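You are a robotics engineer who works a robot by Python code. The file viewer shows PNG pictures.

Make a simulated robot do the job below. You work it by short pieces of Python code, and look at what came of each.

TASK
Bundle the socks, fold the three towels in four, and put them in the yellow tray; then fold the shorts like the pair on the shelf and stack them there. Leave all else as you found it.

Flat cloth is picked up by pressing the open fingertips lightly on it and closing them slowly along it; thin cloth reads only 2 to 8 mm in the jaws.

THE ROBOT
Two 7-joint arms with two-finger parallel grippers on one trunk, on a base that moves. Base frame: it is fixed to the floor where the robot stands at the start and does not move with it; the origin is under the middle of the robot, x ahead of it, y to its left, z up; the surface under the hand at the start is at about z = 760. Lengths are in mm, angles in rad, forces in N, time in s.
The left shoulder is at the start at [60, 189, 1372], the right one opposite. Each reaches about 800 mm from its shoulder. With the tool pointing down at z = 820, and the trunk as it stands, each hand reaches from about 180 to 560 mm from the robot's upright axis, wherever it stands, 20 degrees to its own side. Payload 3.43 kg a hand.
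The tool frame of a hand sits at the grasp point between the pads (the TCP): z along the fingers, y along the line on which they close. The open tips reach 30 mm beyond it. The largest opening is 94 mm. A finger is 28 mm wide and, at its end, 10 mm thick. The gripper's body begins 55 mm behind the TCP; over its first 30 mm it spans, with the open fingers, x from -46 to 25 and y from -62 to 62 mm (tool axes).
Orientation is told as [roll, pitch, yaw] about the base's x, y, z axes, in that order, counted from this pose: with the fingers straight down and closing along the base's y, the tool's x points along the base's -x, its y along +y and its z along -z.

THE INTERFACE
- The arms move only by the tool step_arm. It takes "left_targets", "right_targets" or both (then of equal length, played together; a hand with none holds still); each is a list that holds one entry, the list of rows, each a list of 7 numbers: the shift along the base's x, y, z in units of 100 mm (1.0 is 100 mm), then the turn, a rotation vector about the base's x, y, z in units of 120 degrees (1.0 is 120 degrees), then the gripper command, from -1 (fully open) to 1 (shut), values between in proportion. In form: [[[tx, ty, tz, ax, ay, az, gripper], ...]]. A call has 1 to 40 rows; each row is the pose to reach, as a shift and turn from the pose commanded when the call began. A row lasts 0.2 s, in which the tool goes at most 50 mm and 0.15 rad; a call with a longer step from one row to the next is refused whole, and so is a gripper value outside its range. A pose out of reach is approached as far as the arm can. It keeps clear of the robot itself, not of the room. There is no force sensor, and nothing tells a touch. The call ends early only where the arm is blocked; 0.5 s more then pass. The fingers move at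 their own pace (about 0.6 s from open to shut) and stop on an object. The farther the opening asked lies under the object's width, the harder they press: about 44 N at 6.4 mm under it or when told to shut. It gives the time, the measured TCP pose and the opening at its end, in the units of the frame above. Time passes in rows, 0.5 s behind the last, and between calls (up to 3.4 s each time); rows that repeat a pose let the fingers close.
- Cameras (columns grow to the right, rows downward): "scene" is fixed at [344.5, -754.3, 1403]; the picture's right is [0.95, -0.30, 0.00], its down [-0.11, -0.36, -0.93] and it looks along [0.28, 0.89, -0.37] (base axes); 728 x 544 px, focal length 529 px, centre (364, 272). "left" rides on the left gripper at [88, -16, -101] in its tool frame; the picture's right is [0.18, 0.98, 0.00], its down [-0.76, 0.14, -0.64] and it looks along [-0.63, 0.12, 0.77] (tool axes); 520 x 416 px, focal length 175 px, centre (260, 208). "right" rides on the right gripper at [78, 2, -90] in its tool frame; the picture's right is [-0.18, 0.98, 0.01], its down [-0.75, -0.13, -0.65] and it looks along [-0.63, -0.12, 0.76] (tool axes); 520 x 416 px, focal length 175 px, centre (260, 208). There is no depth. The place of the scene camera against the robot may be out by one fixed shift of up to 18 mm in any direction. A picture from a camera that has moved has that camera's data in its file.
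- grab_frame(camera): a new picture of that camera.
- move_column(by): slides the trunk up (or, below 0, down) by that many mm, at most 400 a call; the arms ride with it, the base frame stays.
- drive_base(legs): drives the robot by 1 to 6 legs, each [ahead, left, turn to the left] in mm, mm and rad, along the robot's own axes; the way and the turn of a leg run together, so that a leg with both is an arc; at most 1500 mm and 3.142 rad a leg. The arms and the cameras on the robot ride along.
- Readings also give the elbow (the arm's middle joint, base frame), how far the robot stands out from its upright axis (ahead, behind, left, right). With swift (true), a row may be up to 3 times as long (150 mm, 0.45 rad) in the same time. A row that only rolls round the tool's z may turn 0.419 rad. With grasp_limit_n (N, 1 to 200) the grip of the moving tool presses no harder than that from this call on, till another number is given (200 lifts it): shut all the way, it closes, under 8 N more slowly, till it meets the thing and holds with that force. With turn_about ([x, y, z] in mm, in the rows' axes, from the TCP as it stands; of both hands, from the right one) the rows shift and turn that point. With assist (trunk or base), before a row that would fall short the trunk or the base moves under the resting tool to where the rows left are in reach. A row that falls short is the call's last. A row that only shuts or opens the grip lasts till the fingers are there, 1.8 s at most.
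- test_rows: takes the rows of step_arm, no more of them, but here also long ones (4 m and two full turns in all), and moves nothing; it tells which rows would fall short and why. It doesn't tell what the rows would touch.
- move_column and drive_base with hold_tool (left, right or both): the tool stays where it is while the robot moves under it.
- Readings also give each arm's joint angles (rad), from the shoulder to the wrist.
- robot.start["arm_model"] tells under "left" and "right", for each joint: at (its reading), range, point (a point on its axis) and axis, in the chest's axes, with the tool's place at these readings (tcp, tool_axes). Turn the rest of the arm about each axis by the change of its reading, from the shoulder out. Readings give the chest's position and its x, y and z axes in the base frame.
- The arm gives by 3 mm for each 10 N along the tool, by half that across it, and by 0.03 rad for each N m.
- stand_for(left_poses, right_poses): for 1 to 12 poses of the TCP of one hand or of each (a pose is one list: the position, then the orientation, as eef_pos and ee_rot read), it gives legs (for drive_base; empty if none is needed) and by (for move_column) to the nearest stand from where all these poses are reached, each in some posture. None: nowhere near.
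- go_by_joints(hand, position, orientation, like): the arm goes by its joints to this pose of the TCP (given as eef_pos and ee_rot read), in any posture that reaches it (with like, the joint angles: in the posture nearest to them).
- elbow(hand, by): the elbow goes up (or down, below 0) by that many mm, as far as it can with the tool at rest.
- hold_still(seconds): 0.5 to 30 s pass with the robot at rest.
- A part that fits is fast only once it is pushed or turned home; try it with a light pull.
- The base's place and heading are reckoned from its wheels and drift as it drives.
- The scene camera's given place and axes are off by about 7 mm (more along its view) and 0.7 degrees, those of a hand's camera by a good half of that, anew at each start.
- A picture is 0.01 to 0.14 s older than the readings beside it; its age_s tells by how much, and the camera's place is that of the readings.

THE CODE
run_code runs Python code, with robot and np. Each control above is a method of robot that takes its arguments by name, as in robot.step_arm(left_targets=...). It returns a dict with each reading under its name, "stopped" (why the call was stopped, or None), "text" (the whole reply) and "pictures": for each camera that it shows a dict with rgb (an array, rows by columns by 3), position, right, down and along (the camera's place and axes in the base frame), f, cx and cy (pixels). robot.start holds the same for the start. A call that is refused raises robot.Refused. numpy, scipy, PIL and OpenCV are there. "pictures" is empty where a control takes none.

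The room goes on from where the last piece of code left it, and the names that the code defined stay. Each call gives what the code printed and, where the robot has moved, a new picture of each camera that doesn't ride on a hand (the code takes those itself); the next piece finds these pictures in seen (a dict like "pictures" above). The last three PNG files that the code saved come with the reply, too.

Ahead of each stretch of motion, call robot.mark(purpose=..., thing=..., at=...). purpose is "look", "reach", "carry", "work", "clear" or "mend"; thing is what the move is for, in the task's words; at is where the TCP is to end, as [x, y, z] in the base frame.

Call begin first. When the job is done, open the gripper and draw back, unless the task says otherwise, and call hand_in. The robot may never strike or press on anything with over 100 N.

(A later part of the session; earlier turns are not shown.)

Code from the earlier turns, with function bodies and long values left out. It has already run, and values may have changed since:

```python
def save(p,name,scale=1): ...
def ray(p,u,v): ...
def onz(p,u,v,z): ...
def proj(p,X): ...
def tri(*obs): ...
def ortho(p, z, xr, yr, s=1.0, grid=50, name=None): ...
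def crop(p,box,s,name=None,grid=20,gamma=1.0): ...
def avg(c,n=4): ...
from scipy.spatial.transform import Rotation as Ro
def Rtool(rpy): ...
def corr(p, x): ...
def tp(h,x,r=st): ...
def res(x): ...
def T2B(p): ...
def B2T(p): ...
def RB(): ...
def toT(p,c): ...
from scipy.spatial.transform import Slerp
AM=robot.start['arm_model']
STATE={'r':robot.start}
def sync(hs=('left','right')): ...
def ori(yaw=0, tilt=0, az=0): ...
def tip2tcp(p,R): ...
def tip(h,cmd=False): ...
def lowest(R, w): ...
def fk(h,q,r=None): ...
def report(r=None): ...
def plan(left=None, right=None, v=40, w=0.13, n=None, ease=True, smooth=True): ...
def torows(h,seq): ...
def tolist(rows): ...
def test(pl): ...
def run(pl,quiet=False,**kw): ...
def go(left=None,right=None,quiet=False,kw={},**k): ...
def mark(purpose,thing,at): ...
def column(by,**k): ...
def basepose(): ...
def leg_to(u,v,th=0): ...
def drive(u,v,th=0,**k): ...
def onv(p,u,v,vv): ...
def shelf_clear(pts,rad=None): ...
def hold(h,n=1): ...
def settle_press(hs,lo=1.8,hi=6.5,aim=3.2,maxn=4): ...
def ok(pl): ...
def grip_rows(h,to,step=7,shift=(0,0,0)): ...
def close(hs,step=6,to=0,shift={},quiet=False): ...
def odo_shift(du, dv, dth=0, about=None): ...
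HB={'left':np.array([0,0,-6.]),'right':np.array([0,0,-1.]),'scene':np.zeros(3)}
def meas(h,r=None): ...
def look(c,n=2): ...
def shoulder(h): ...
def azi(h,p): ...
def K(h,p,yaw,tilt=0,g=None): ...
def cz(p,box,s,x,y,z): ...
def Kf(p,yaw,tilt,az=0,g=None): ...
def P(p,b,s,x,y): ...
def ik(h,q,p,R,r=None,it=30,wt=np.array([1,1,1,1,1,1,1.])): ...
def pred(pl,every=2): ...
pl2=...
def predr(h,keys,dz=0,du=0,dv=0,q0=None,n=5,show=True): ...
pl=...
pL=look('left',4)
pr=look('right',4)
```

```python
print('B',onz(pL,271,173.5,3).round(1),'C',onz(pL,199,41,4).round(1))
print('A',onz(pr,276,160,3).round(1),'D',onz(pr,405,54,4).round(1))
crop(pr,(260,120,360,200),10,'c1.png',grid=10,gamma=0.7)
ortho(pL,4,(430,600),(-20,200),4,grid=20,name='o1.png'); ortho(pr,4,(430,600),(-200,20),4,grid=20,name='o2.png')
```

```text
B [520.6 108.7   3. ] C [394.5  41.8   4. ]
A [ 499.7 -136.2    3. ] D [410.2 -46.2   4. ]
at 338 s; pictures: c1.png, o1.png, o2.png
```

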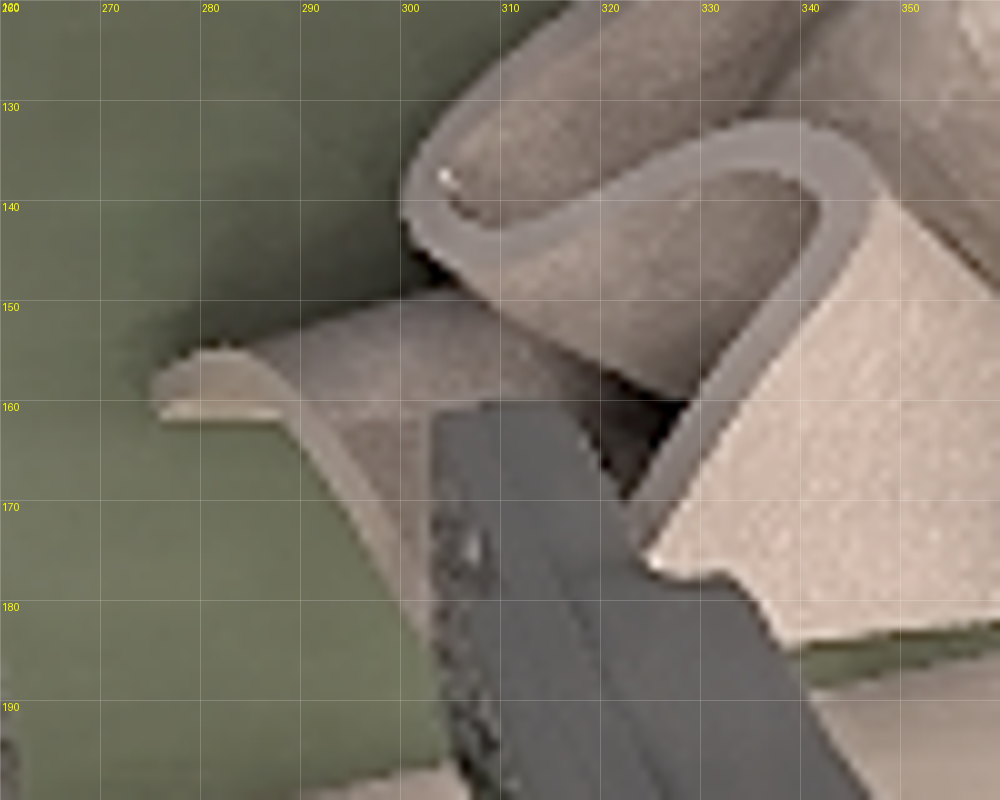

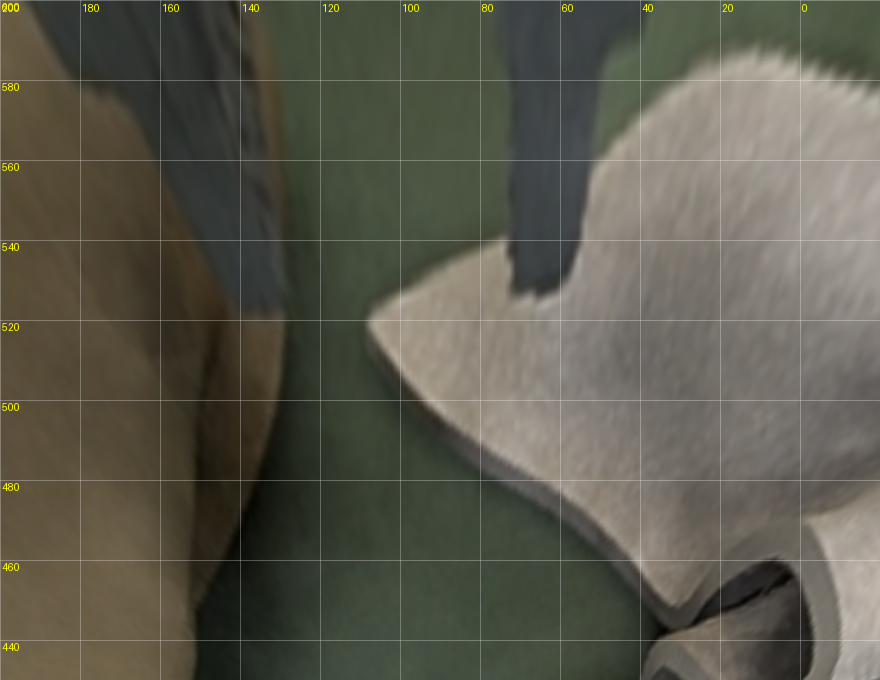

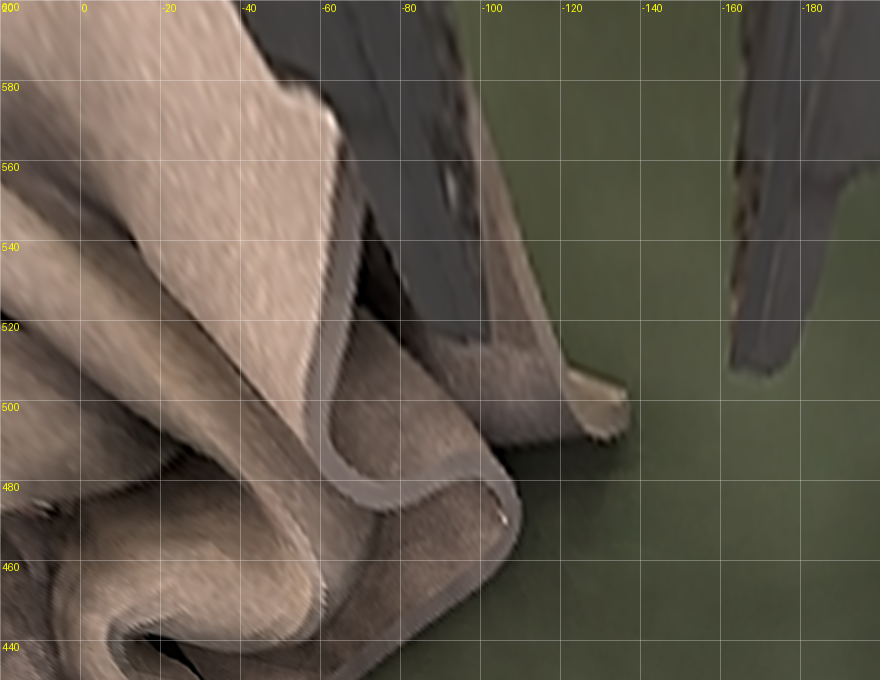

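```python
pl=plan(left=[K('left',[503,95,38],0,33,36),K('left',[524,95,8.0],0,32,36)],right=[K('right',[486,-138,42],0,31,36),K('right',[506,-130,7.2],0,30,36)],v=[18,10])
pred(pl)
if ok(pl):
    run(pl,quiet=True)
    settle_press(['left','right'])
    report()
    pL=look('left',2); pr=look('right',2); save(pL,'l.png',2); save(pr,'r.png',2)
```

```text
left shelf [18, 14, 13, 15, 17, 20, 23, 24] res 0 j6 [0.16, 0.23, 0.28, 0.31] q end [-0.08  1.19 -0.04  1.13 -0.    0.31  0.08]
right shelf [23, 19, 17, 18, 21, 24, 28, 30] res 0 j6 [0.17, 0.27, 0.31, 0.33] q end [-0.15  1.12  0.08  1.09  0.    0.33  0.15]
8 rows: every row is in reach
pressed: {'left': (np.float64(11.7), np.float64(3.6)), 'right': (np.float64(9.6), np.float64(2.3))}
left tip [525.   94.6  11.7] err [ 0.8 -0.3  3.6] [-0.007 -0.008  0.001] open 35.9 elbow [170. 125. 366.] shelf 24 q [-0.08  1.18 -0.03  1.14  0.02  0.3   0.06]
right tip [ 506.3 -130.5    9.6] err [ 0.2 -0.5  2.3] [-0.    -0.006 -0.002] open 35.9 elbow [ 163. -182.  367.] shelf 30 q [-0.15  1.1   0.09  1.1  -0.    0.31  0.16]
t 339.6 base [-194.  -36.] 0.0 shoulder z 270
at 340 s; pictures: scene, l.png, r.png
```

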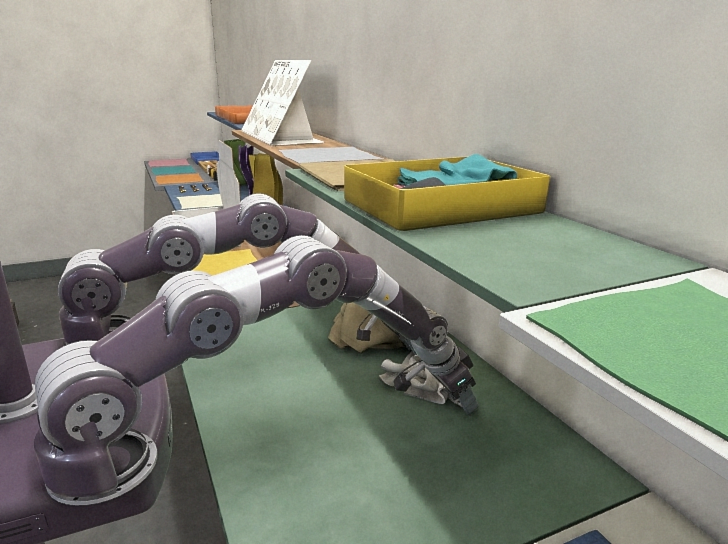

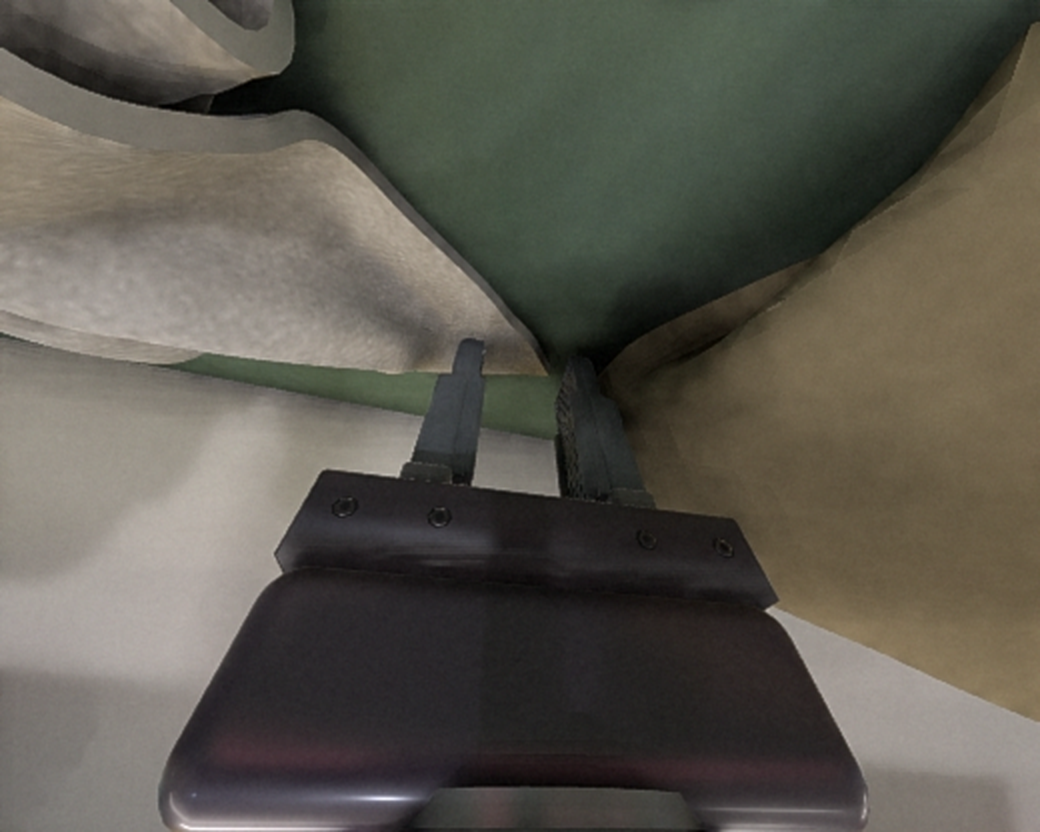

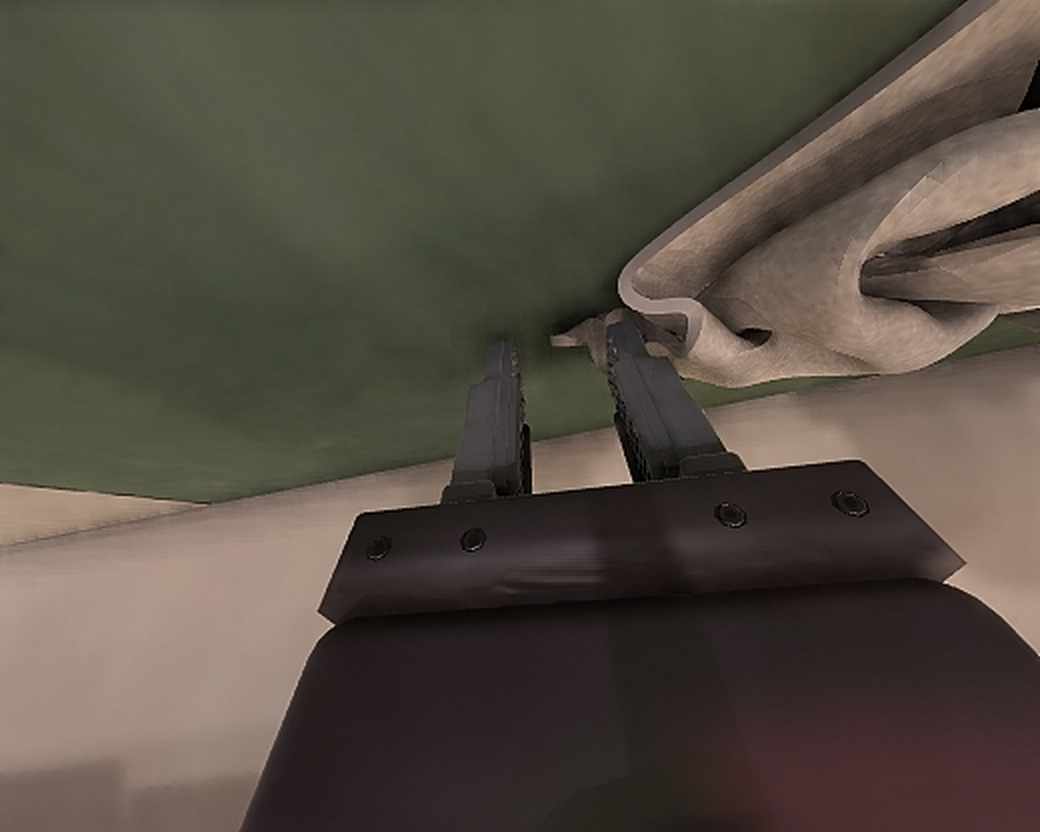

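```python
close(['left','right'],shift={'left':(0,-10,-0.5),'right':(0,12,-1)})
pL=look('left',2); pr=look('right',2); crop(pL,(180,110,340,240),6,'l.png',gamma=0.7); crop(pr,(200,110,360,240),6,'r.png',gamma=0.7)
```

```text
left tip [525.7  85.3  12.8] err [1.5 0.2 5.2] [ 0.004 -0.008  0.002] open 2.6 elbow [169. 119. 365.] shelf 24 q [-0.1   1.18 -0.04  1.12 -0.05  0.31  0.15]
right tip [ 506.9 -118.4    9.9] err [ 0.7 -0.3  3.6] [-0.003 -0.008 -0.003] open 4.9 elbow [ 163. -174.  364.] shelf 31 q [-0.18  1.12  0.09  1.08 -0.05  0.33  0.22]
t 341.2 base [-194.  -36.] 0.0 shoulder z 270
at 341 s; pictures: scene, l.png, r.png
```

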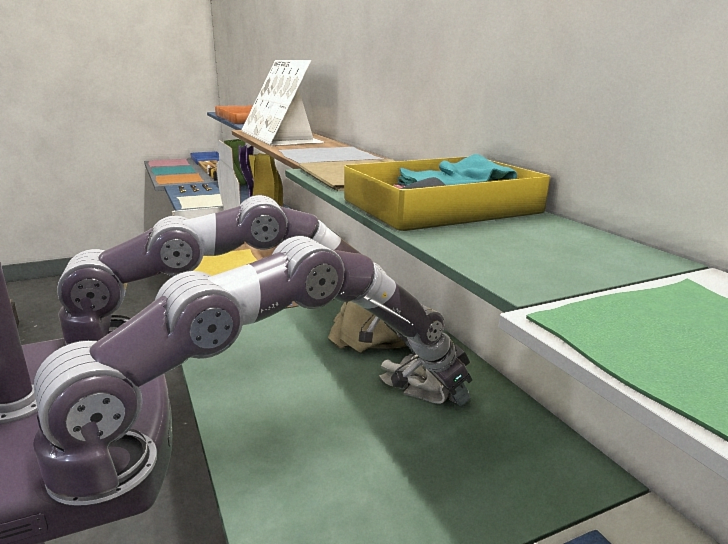

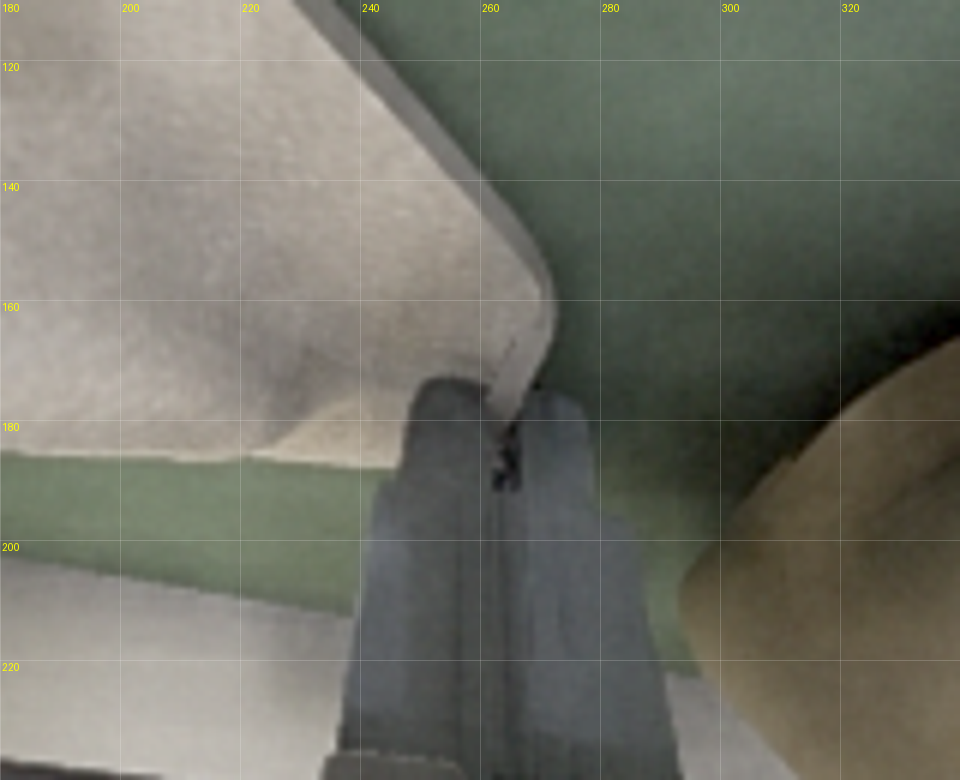

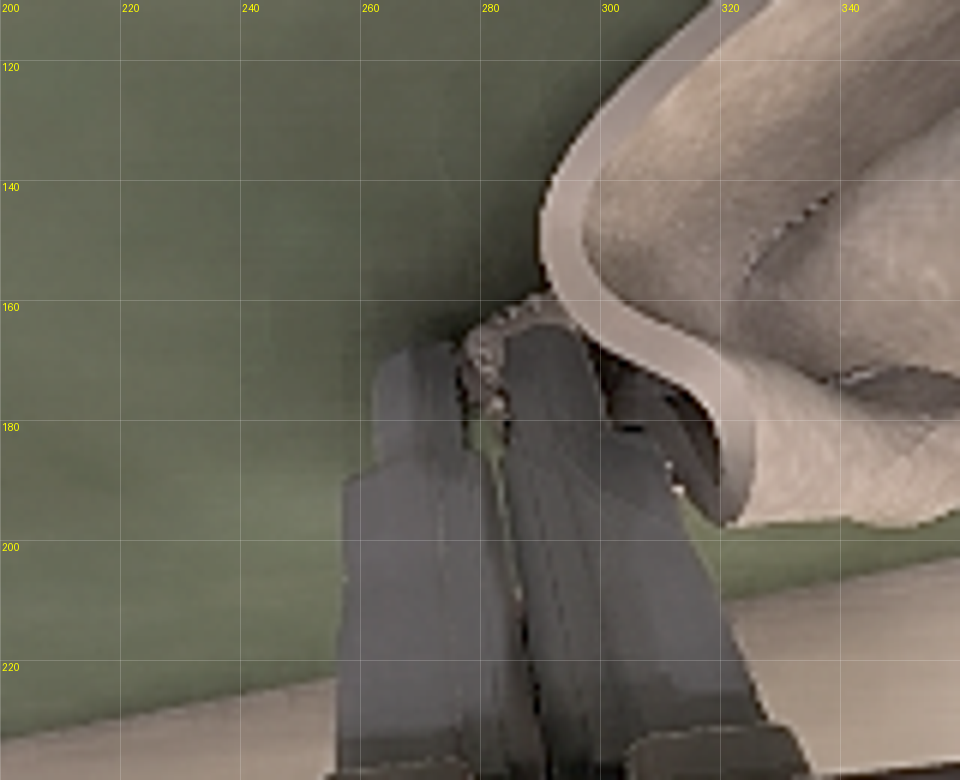

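```python
mark('work','white towel',[200,-40,330])
pl=plan(left=[K('left',[490,84,42],0,33),K('left',[400,80,80],0,29),K('left',[300,76,150],0,22),K('left',[250,74,215],0,17)],
        right=[K('right',[478,-124,42],0,32),K('right',[396,-138,80],0,29),K('right',[300,-150,150],0,22),K('right',[250,-154,215],0,17)],v=[16,30,36,34])
pred(pl)
if ok(pl):
    run(pl)
    pL=look('left',2); pr=look('right',2); save(pL,'l.png',2); save(pr,'r.png',2)
```

```text
left shelf [25, 20, 17, 16, 16, 23, 32, 40, 45, 52, 57, 61, 69, 74] res 0 j6 [0.31, 0.25, 0.19, 0.15, 0.22, 0.37, 0.58] q end [-0.19  0.17 -0.02  2.05  0.    0.64  0.2 ]
right shelf [31, 26, 23, 22, 23, 29, 38, 44, 48, 55, 59, 63, 69, 74] res 0 j6 [0.34, 0.26, 0.21, 0.15, 0.22, 0.37, 0.58] q end [-0.19  0.1   0.13  1.98  0.    0.63  0.19]
14 rows: every row is in reach
left tip [251.2  73.8 214. ] err [ 1.3 -0.2 -1. ] [-0.002  0.003 -0.001] open 2.3 elbow [-52. 134. 578.] shelf 74 q [-0.19  0.15  0.02  2.04  0.    0.64  0.19]
right tip [ 251.2 -152.9  214.9] err [ 1.3  1.1 -0.1] [-0.     0.003 -0.   ] open 2.3 elbow [ -52. -211.  575.] shelf 74 q [-0.2   0.09  0.15  1.97  0.    0.64  0.19]
t 345.0 base [-194.  -36.] 0.0 shoulder z 270
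at 345 s; pictures: scene, l.png, r.png
```

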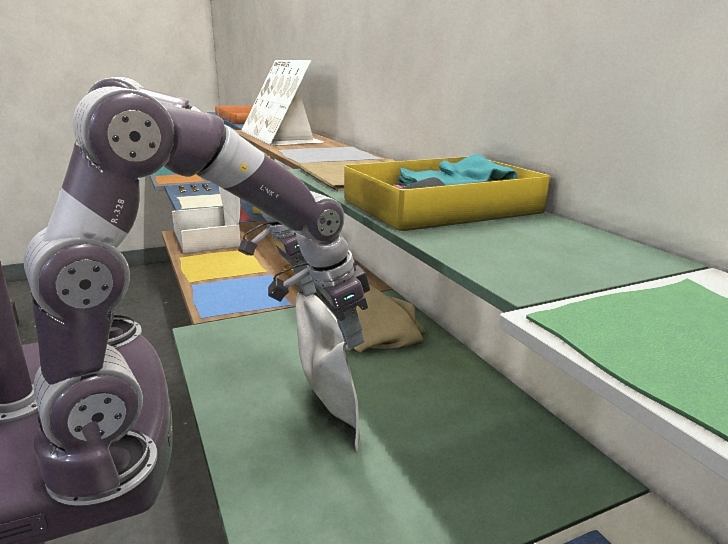

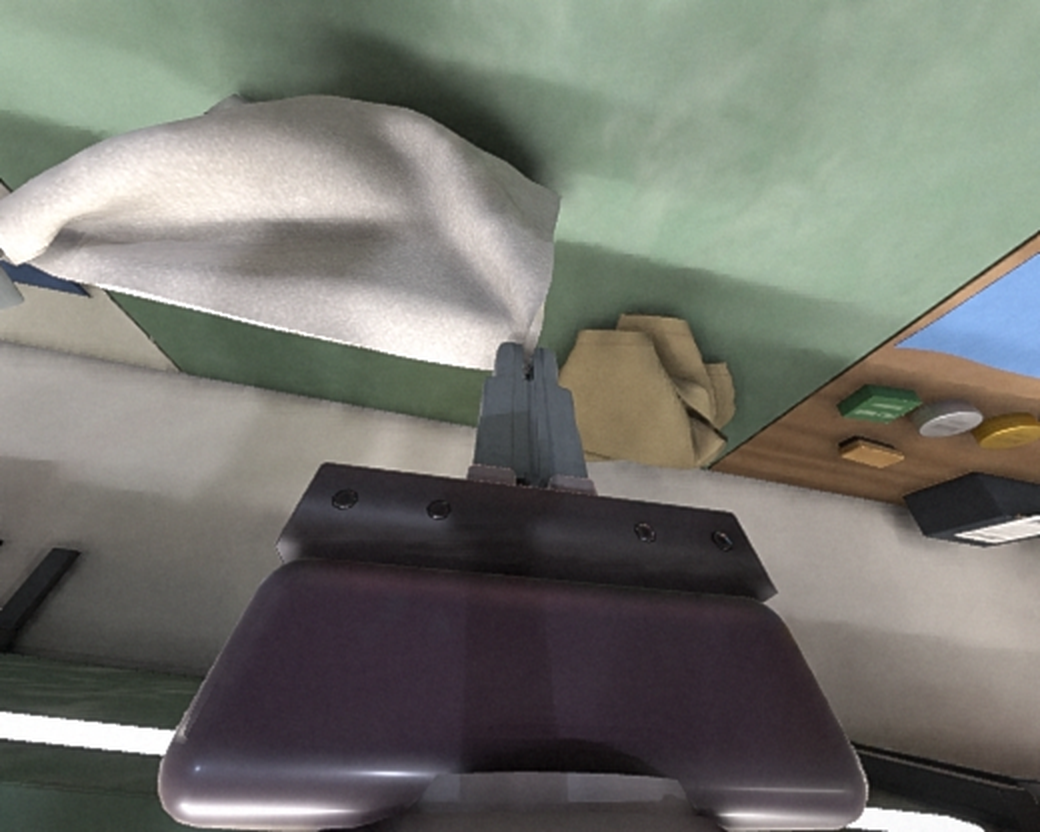

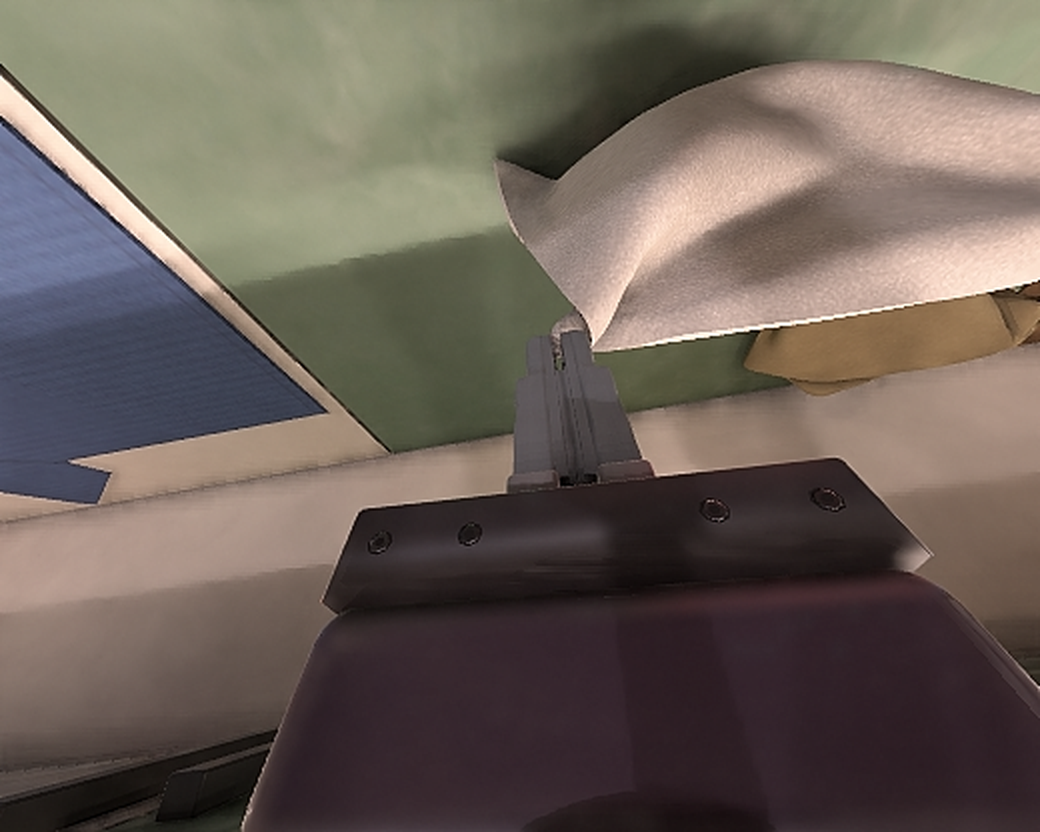

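```python
ps=look('scene',4); pL=look('left',4); pr=look('right',4)
bS=(270,270,400,470)
crop(ps,bS,5,'c1.png',grid=10)
print('D',tri((pr,248.5,79),(pL,118.5,47.5),(ps,356.5,450)))
print('C on z',[onz(pL,280,98.5,z).round() for z in (0,10,20,30)])
ortho(pL,5,(100,400),(-250,200),2,name='o1.png'); ortho(pr,5,(100,400),(-250,200),2,name='o2.png')
```

```text
D (array([ 250.1, -165.4,   -2.4]), [0.9, 0.7, 1.2])
C on z [array([267.,  87.,   0.]), array([262.,  86.,  10.]), array([258.,  86.,  20.]), array([254.,  85.,  30.])]
at 345 s; pictures: c1.png, o1.png, o2.png
```

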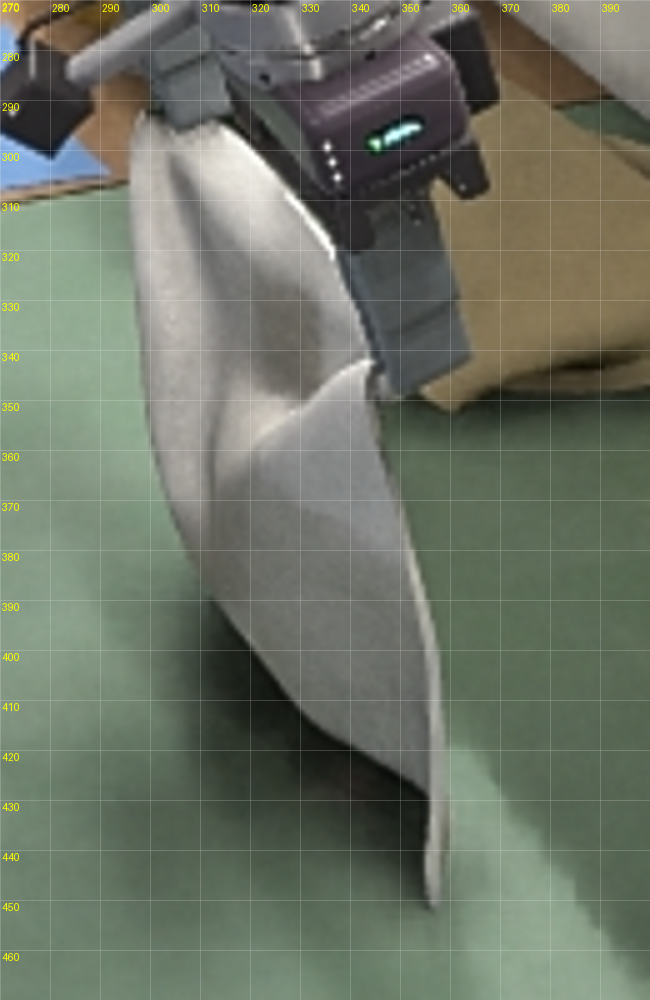

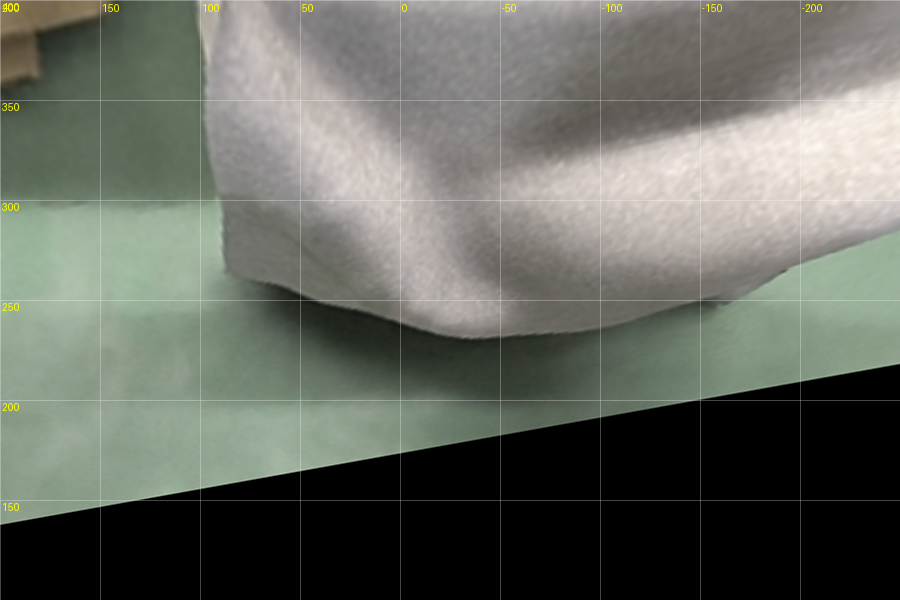

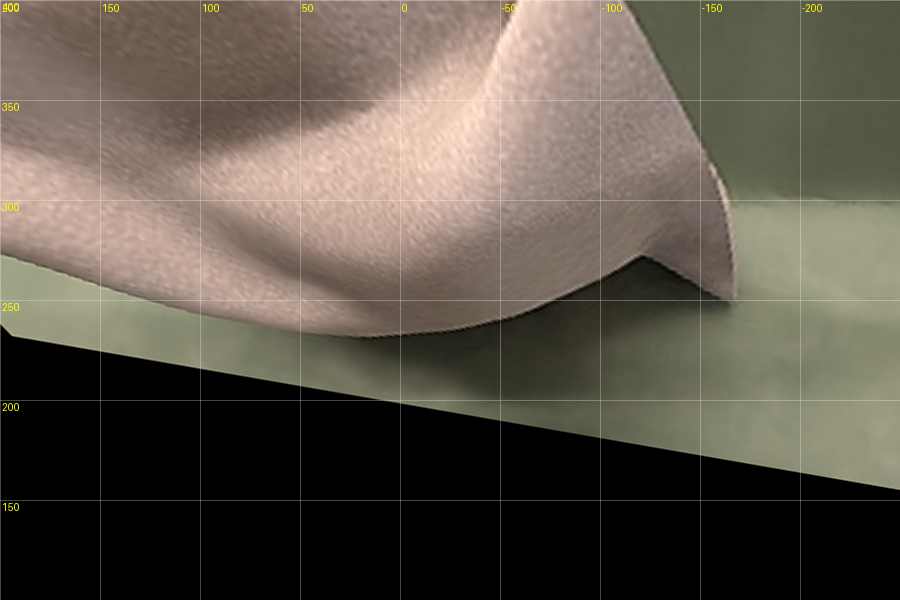

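```python
drive(-296,-40)
pl=plan(left=[K('left',[95,71,140],0,8),K('left',[45,70,70],0,4)],right=[K('right',[95,-155,140],0,8),K('right',[45,-156,70],0,4)],v=[28,24])
pred(pl)
ps=look('scene',2); pL=look('left',2); pr=look('right',2)
save(pL,'l.png',2); save(pr,'r.png',2)
```

```text
left tip [147.8  68.6 214.6] err [0. 0. 0.] [0. 0. 0.] open 2.3 elbow [-156.  130.  578.] shelf 178 q [-0.19  0.15  0.02  2.04  0.    0.64  0.19]
right tip [ 146.7 -158.1  215.4] err [0. 0. 0.] [0. 0. 0.] open 2.3 elbow [-157. -215.  575.] shelf 179 q [-0.2   0.09  0.15  1.97  0.    0.64  0.19]
t 346.9 base [-297.  -42.] -0.008 shoulder z 270
left shelf [179, 186, 196, 207, 220, 234, 246, 255, 259] res 0 j6 [0.63, 0.58, 0.5, 0.38, 0.31] q end [-0.26  0.25  0.24  2.27  0.    0.31  0.26]
right shelf [180, 187, 198, 208, 221, 235, 247, 256, 260] res 0 j6 [0.63, 0.58, 0.5, 0.39, 0.32] q end [-0.26  0.19  0.38  2.19  0.    0.32  0.26]
at 348 s; pictures: scene, l.png, r.png
```

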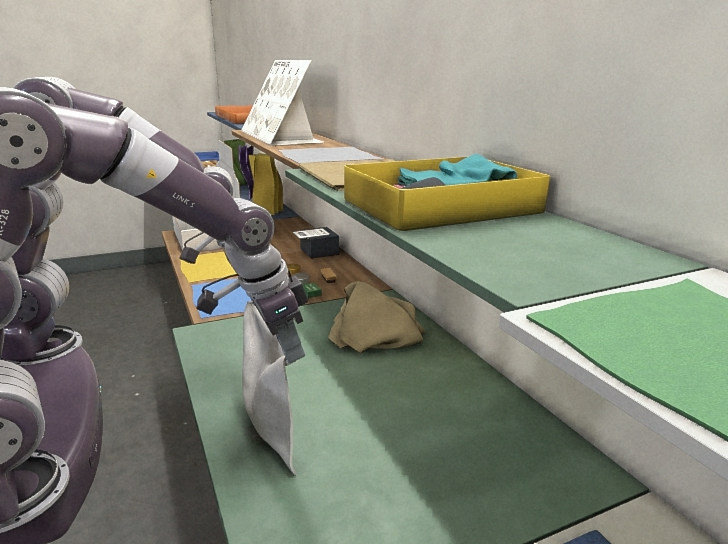

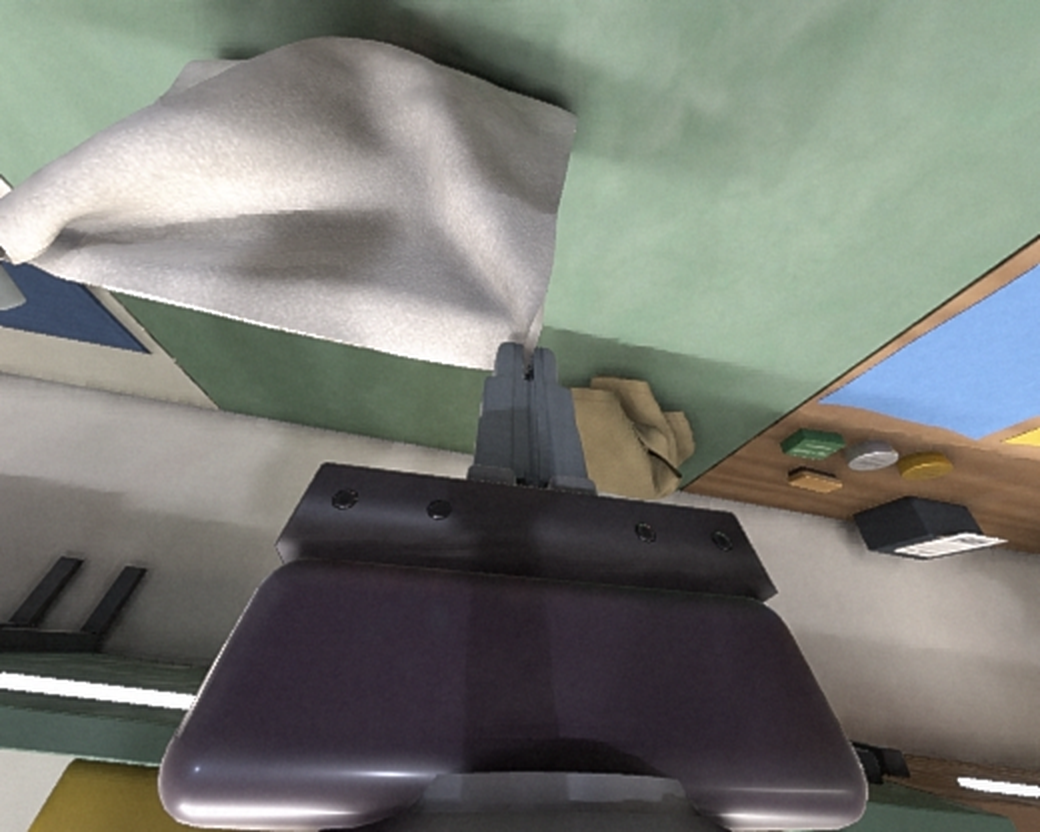

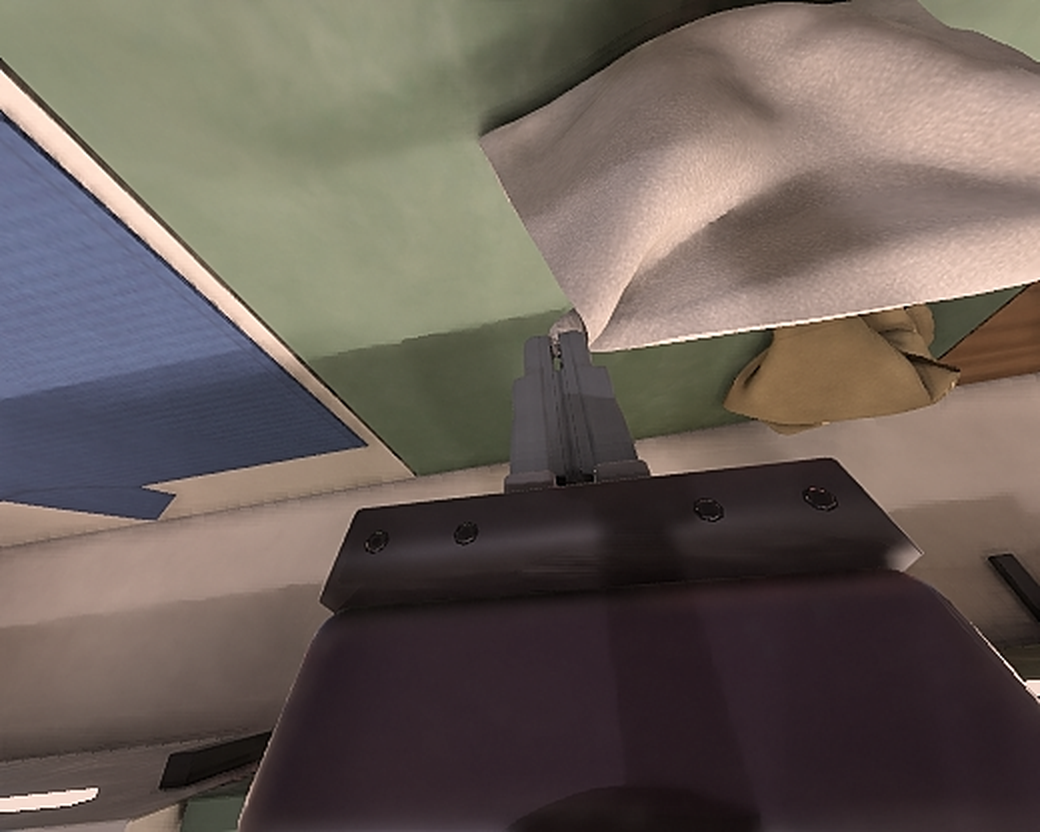

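```python
ps=look('scene',4); pL=look('left',4); pr=look('right',4)
crop(ps,(220,290,330,490),5,'c1.png',grid=10)
print('D',tri((pr,240,69),(pL,94,30.5),(ps,296,474)))
print('D hands',tri((pr,240,69),(pL,94,30.5)))
print('C on z',[onz(pL,288,57.5,z).round() for z in (0,10,20,30)])
```

```text
D (array([ 129.3, -184.7,    7.5]), [6.1, 4.7, 4.0])
D hands (array([ 125.2, -177.9,   23.3]), [0.3, 0.3])
C on z [array([110.,  79.,   0.]), array([108.,  78.,  10.]), array([105.,  78.,  20.]), array([103.,  77.,  30.])]
at 348 s; pictures: c1.png
```

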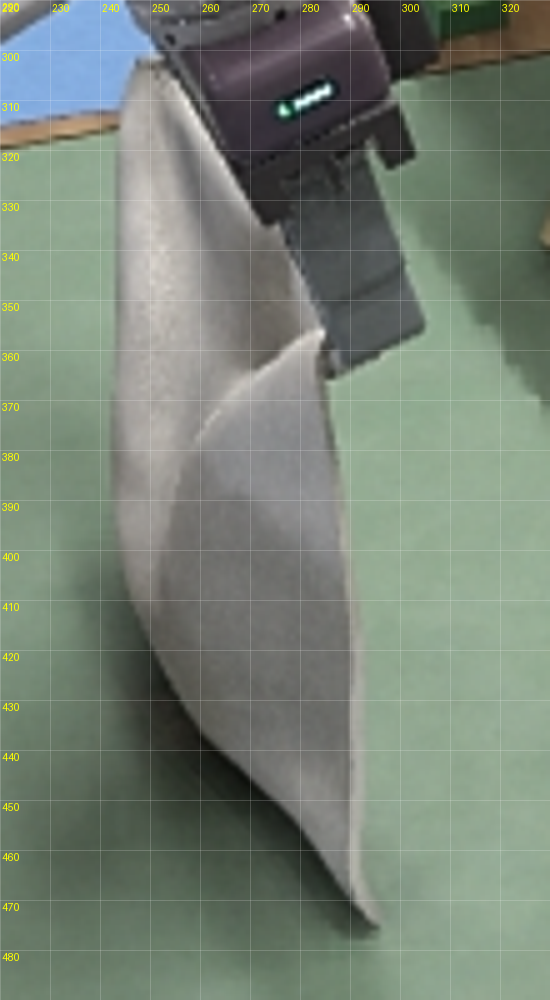

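```python
def both(u,z,tilt,vl=69.5,vr=-157,g=None): return K('left',[u,vl,z],0,tilt,g),K('right',[u,vr,z],0,tilt,g)
ks=[both(205,246,20),both(262,240,22),both(245,208,20),both(170,178,14),both(98,128,7),both(40,66,2),both(22,42,0)]
pl=plan(left=[k[0] for k in ks],right=[k[1] for k in ks],v=[28,24,14,24,26,24,14])
pred(pl)
if ok(pl):
    run(pl)
    ps=look('scene',2); pL=look('left',2); pr=look('right',2)
    save(pL,'l.png',2); save(pr,'r.png',2)
```

```text
left shelf [167, 151, 132, 107, 82, 75, 78, 84, 93, 109, 130, 150, 167, 185, 202, 218, 234, 247, 257, 265, 271, 272] res 0 j6 [0.67, 0.73, 0.75, 0.72, 0.67, 0.64, 0.6, 0.54, 0.44, 0.34, 0.28] q end [-0.28  0.31  0.29  2.28  0.    0.27  0.29]
right shelf [168, 152, 132, 107, 81, 75, 78, 84, 93, 110, 131, 150, 168, 187, 204, 219, 235, 248, 258, 267, 272, 273] res 0 j6 [0.66, 0.73, 0.75, 0.72, 0.66, 0.63, 0.6, 0.54, 0.44, 0.35, 0.29] q end [-0.28  0.24  0.42  2.19  0.    0.28  0.28]
22 rows: every row is in reach
left tip [22.7 69.5 42. ] err [ 0.8 -0.   0. ] [0.001 0.001 0.002] open 2.3 elbow [-83. 100. 535.] shelf 273 q [-0.28  0.27  0.33  2.26 -0.01  0.28  0.3 ]
right tip [  23.5 -157.7   41.7] err [ 1.4 -0.8 -0.3] [ 0.005 -0.002  0.003] open 2.3 elbow [ -85. -188.  528.] shelf 274 q [-0.28  0.22  0.46  2.18  0.02  0.28  0.25]
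t 353.4 base [-297.  -42.] -0.008 shoulder z 270
at 353 s; pictures: scene, l.png, r.png
```

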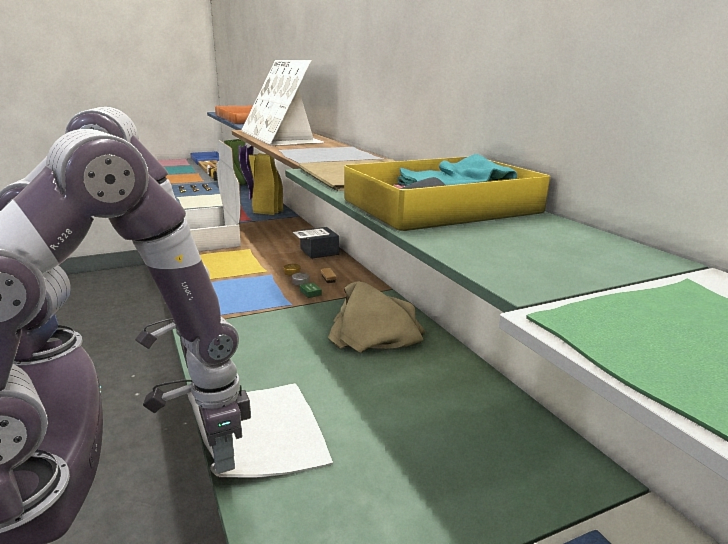

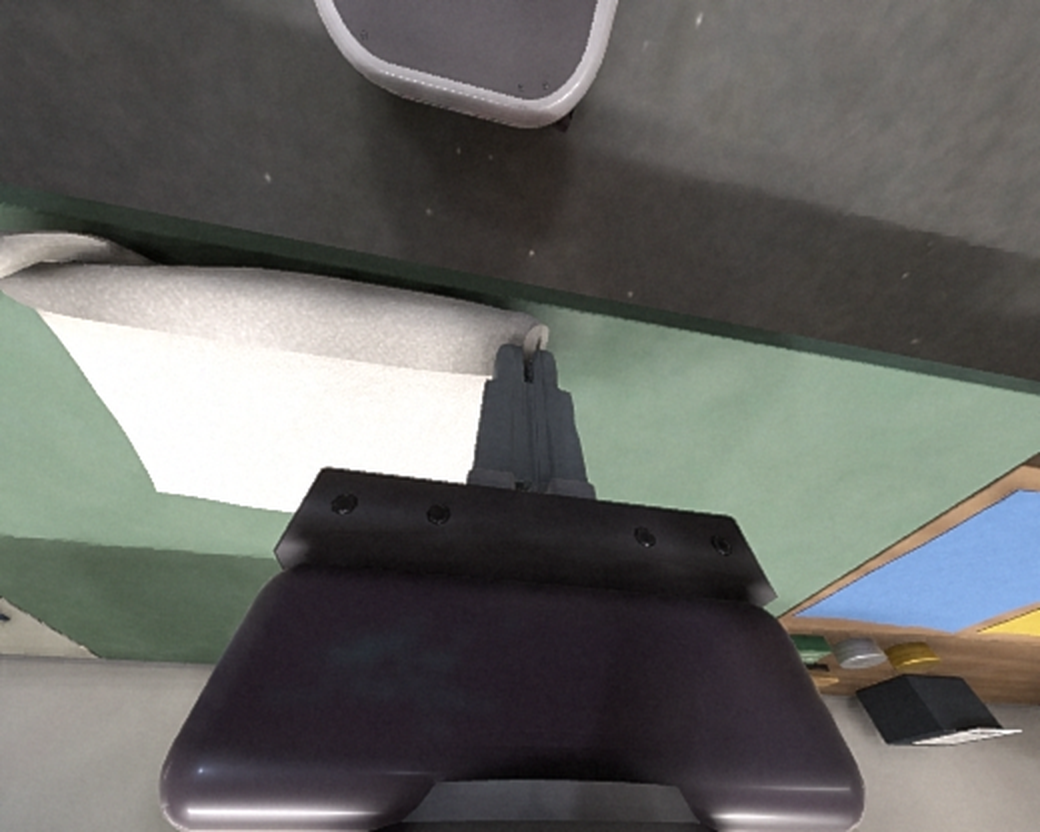

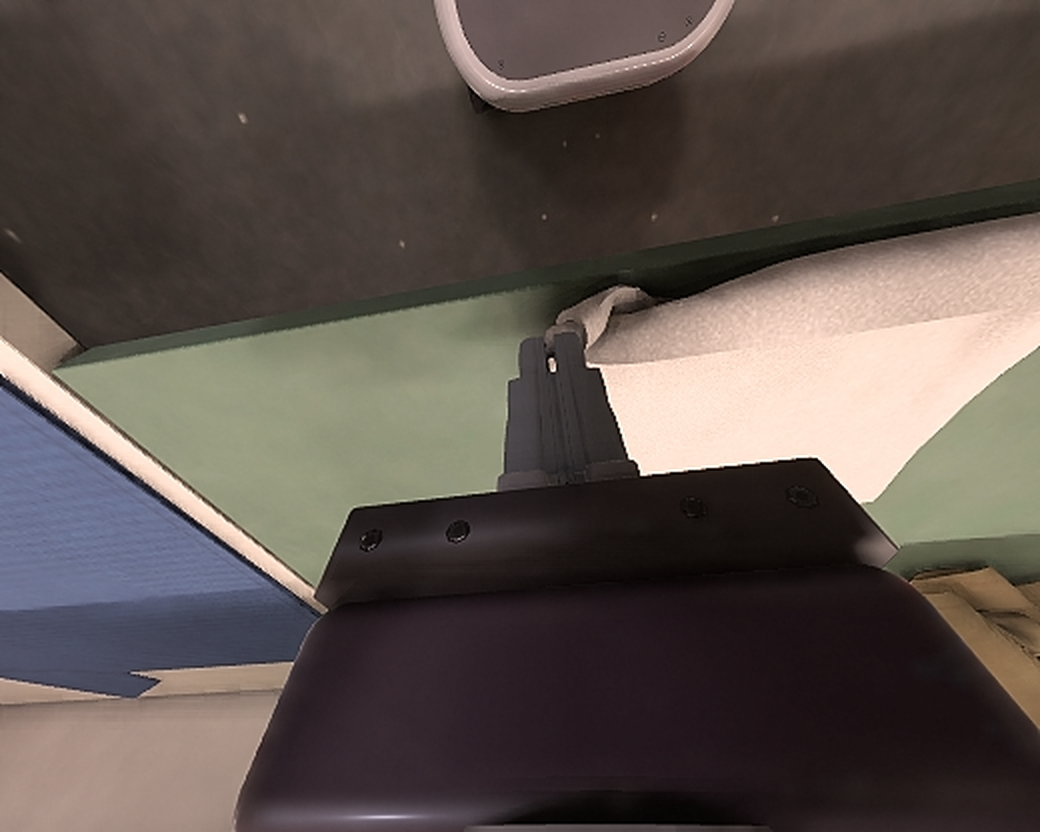

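```python
ortho(ps,3,(-40,300),(-260,160),2.4,name='o1.png'); ortho(pL,3,(-40,300),(-260,160),2.4,name='o2.png'); ortho(pr,3,(-40,300),(-260,160),2.4,name='o3.png')
print(onz(pL,78.5,245.5,3).round(),onz(pr,435,251,3).round(),onz(ps,332,463,3).round(),onz(ps,297,384,3).round())
```

```text
[ 202. -181.    3.] [221.  79.   3.] [ 194. -185.    3.] [214.  72.   3.]
at 353 s; pictures: o1.png, o2.png, o3.png
```

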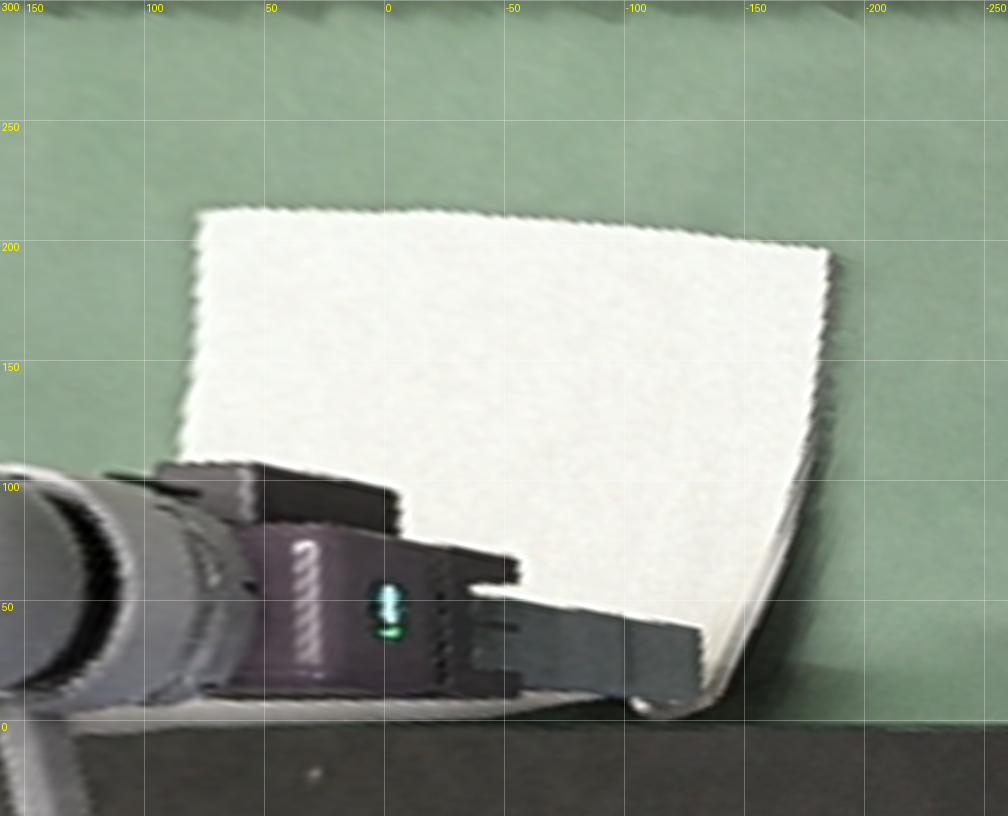

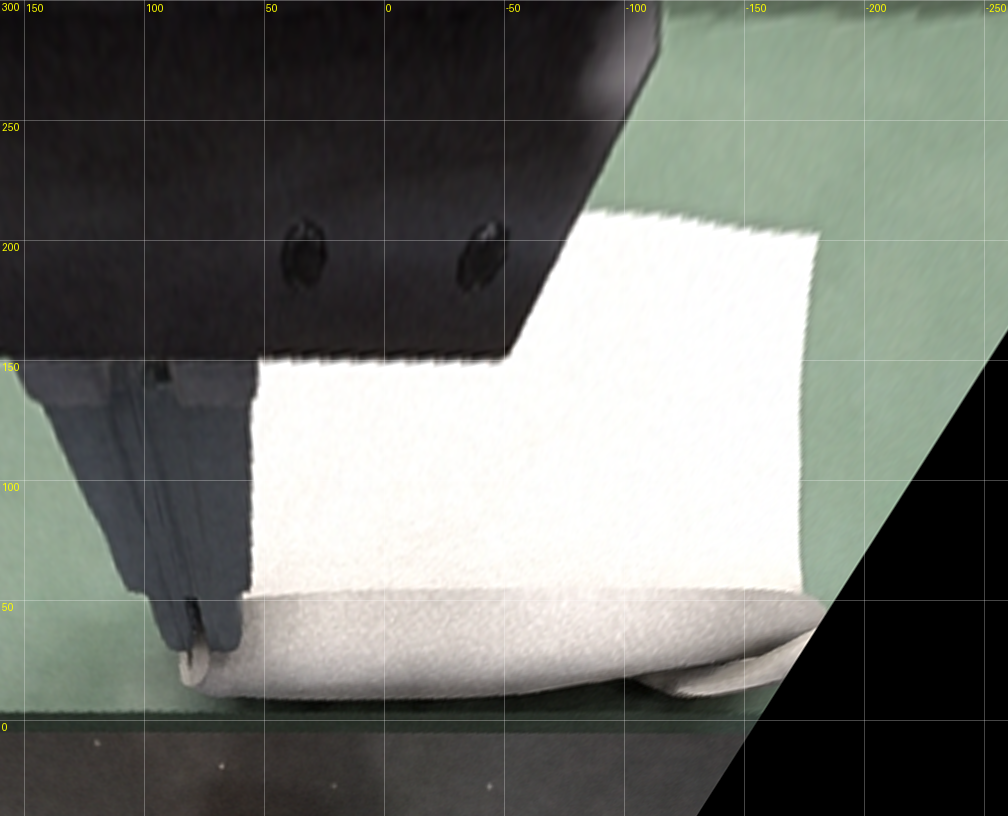

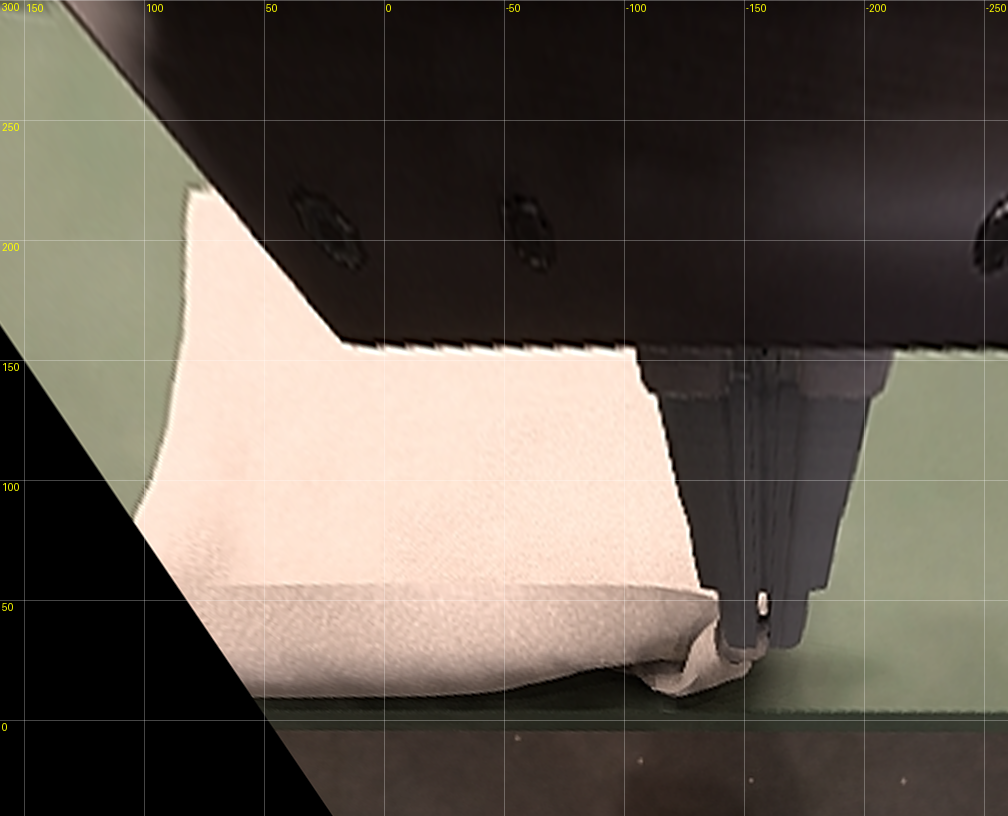

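```python
def two(ul,ur,z,tilt,vl=67,vr=-160): return K('left',[ul,vl,z],0,tilt),K('right',[ur,vr,z],0,tilt)
ks=[two(68,62,74,4,69,-158),two(132,120,78,10,68,-159),two(186,169,54,15),two(207,189,30,17)]
pl=plan(left=[k[0] for k in ks],right=[k[1] for k in ks],v=[20,20,18,12])
pred(pl)
if ok(pl):
    run(pl)
    ps=look('scene',2); pL=look('left',2); pr=look('right',2)
    save(pL,'l.png',2); save(pr,'r.png',2); crop(ps,(220,340,380,500),6,'c1.png')
```

```text
left shelf [267, 257, 244, 232, 221, 208, 197, 186, 178, 174, 172, 171, 171, 172] res 0 j6 [0.3, 0.36, 0.37, 0.35, 0.3, 0.24, 0.19] q end [-0.17  0.57  0.26  1.84  0.    0.18  0.18]
right shelf [270, 261, 250, 240, 230, 219, 210, 201, 195, 191, 190, 189, 189, 190] res 0 j6 [0.31, 0.36, 0.36, 0.33, 0.28, 0.21, 0.16] q end [-0.17  0.48  0.4   1.82  0.    0.15  0.16]
14 rows: every row is in reach
left tip [207.5  66.8  29.7] err [ 0.5 -0.3 -0.3] [0.004 0.001 0.   ] open 2.3 elbow [-14. 106. 486.] shelf 174 q [-0.18  0.56  0.27  1.83 -0.02  0.18  0.2 ]
right tip [ 189.9 -160.8   29.3] err [ 0.9 -0.9 -0.7] [ 0.002 -0.     0.002] open 2.3 elbow [ -25. -196.  486.] shelf 191 q [-0.17  0.47  0.41  1.82  0.02  0.14  0.14]
t 356.7 base [-297.  -42.] -0.008 shoulder z 270
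at 357 s; pictures: scene, l.png, r.png, c1.png
```

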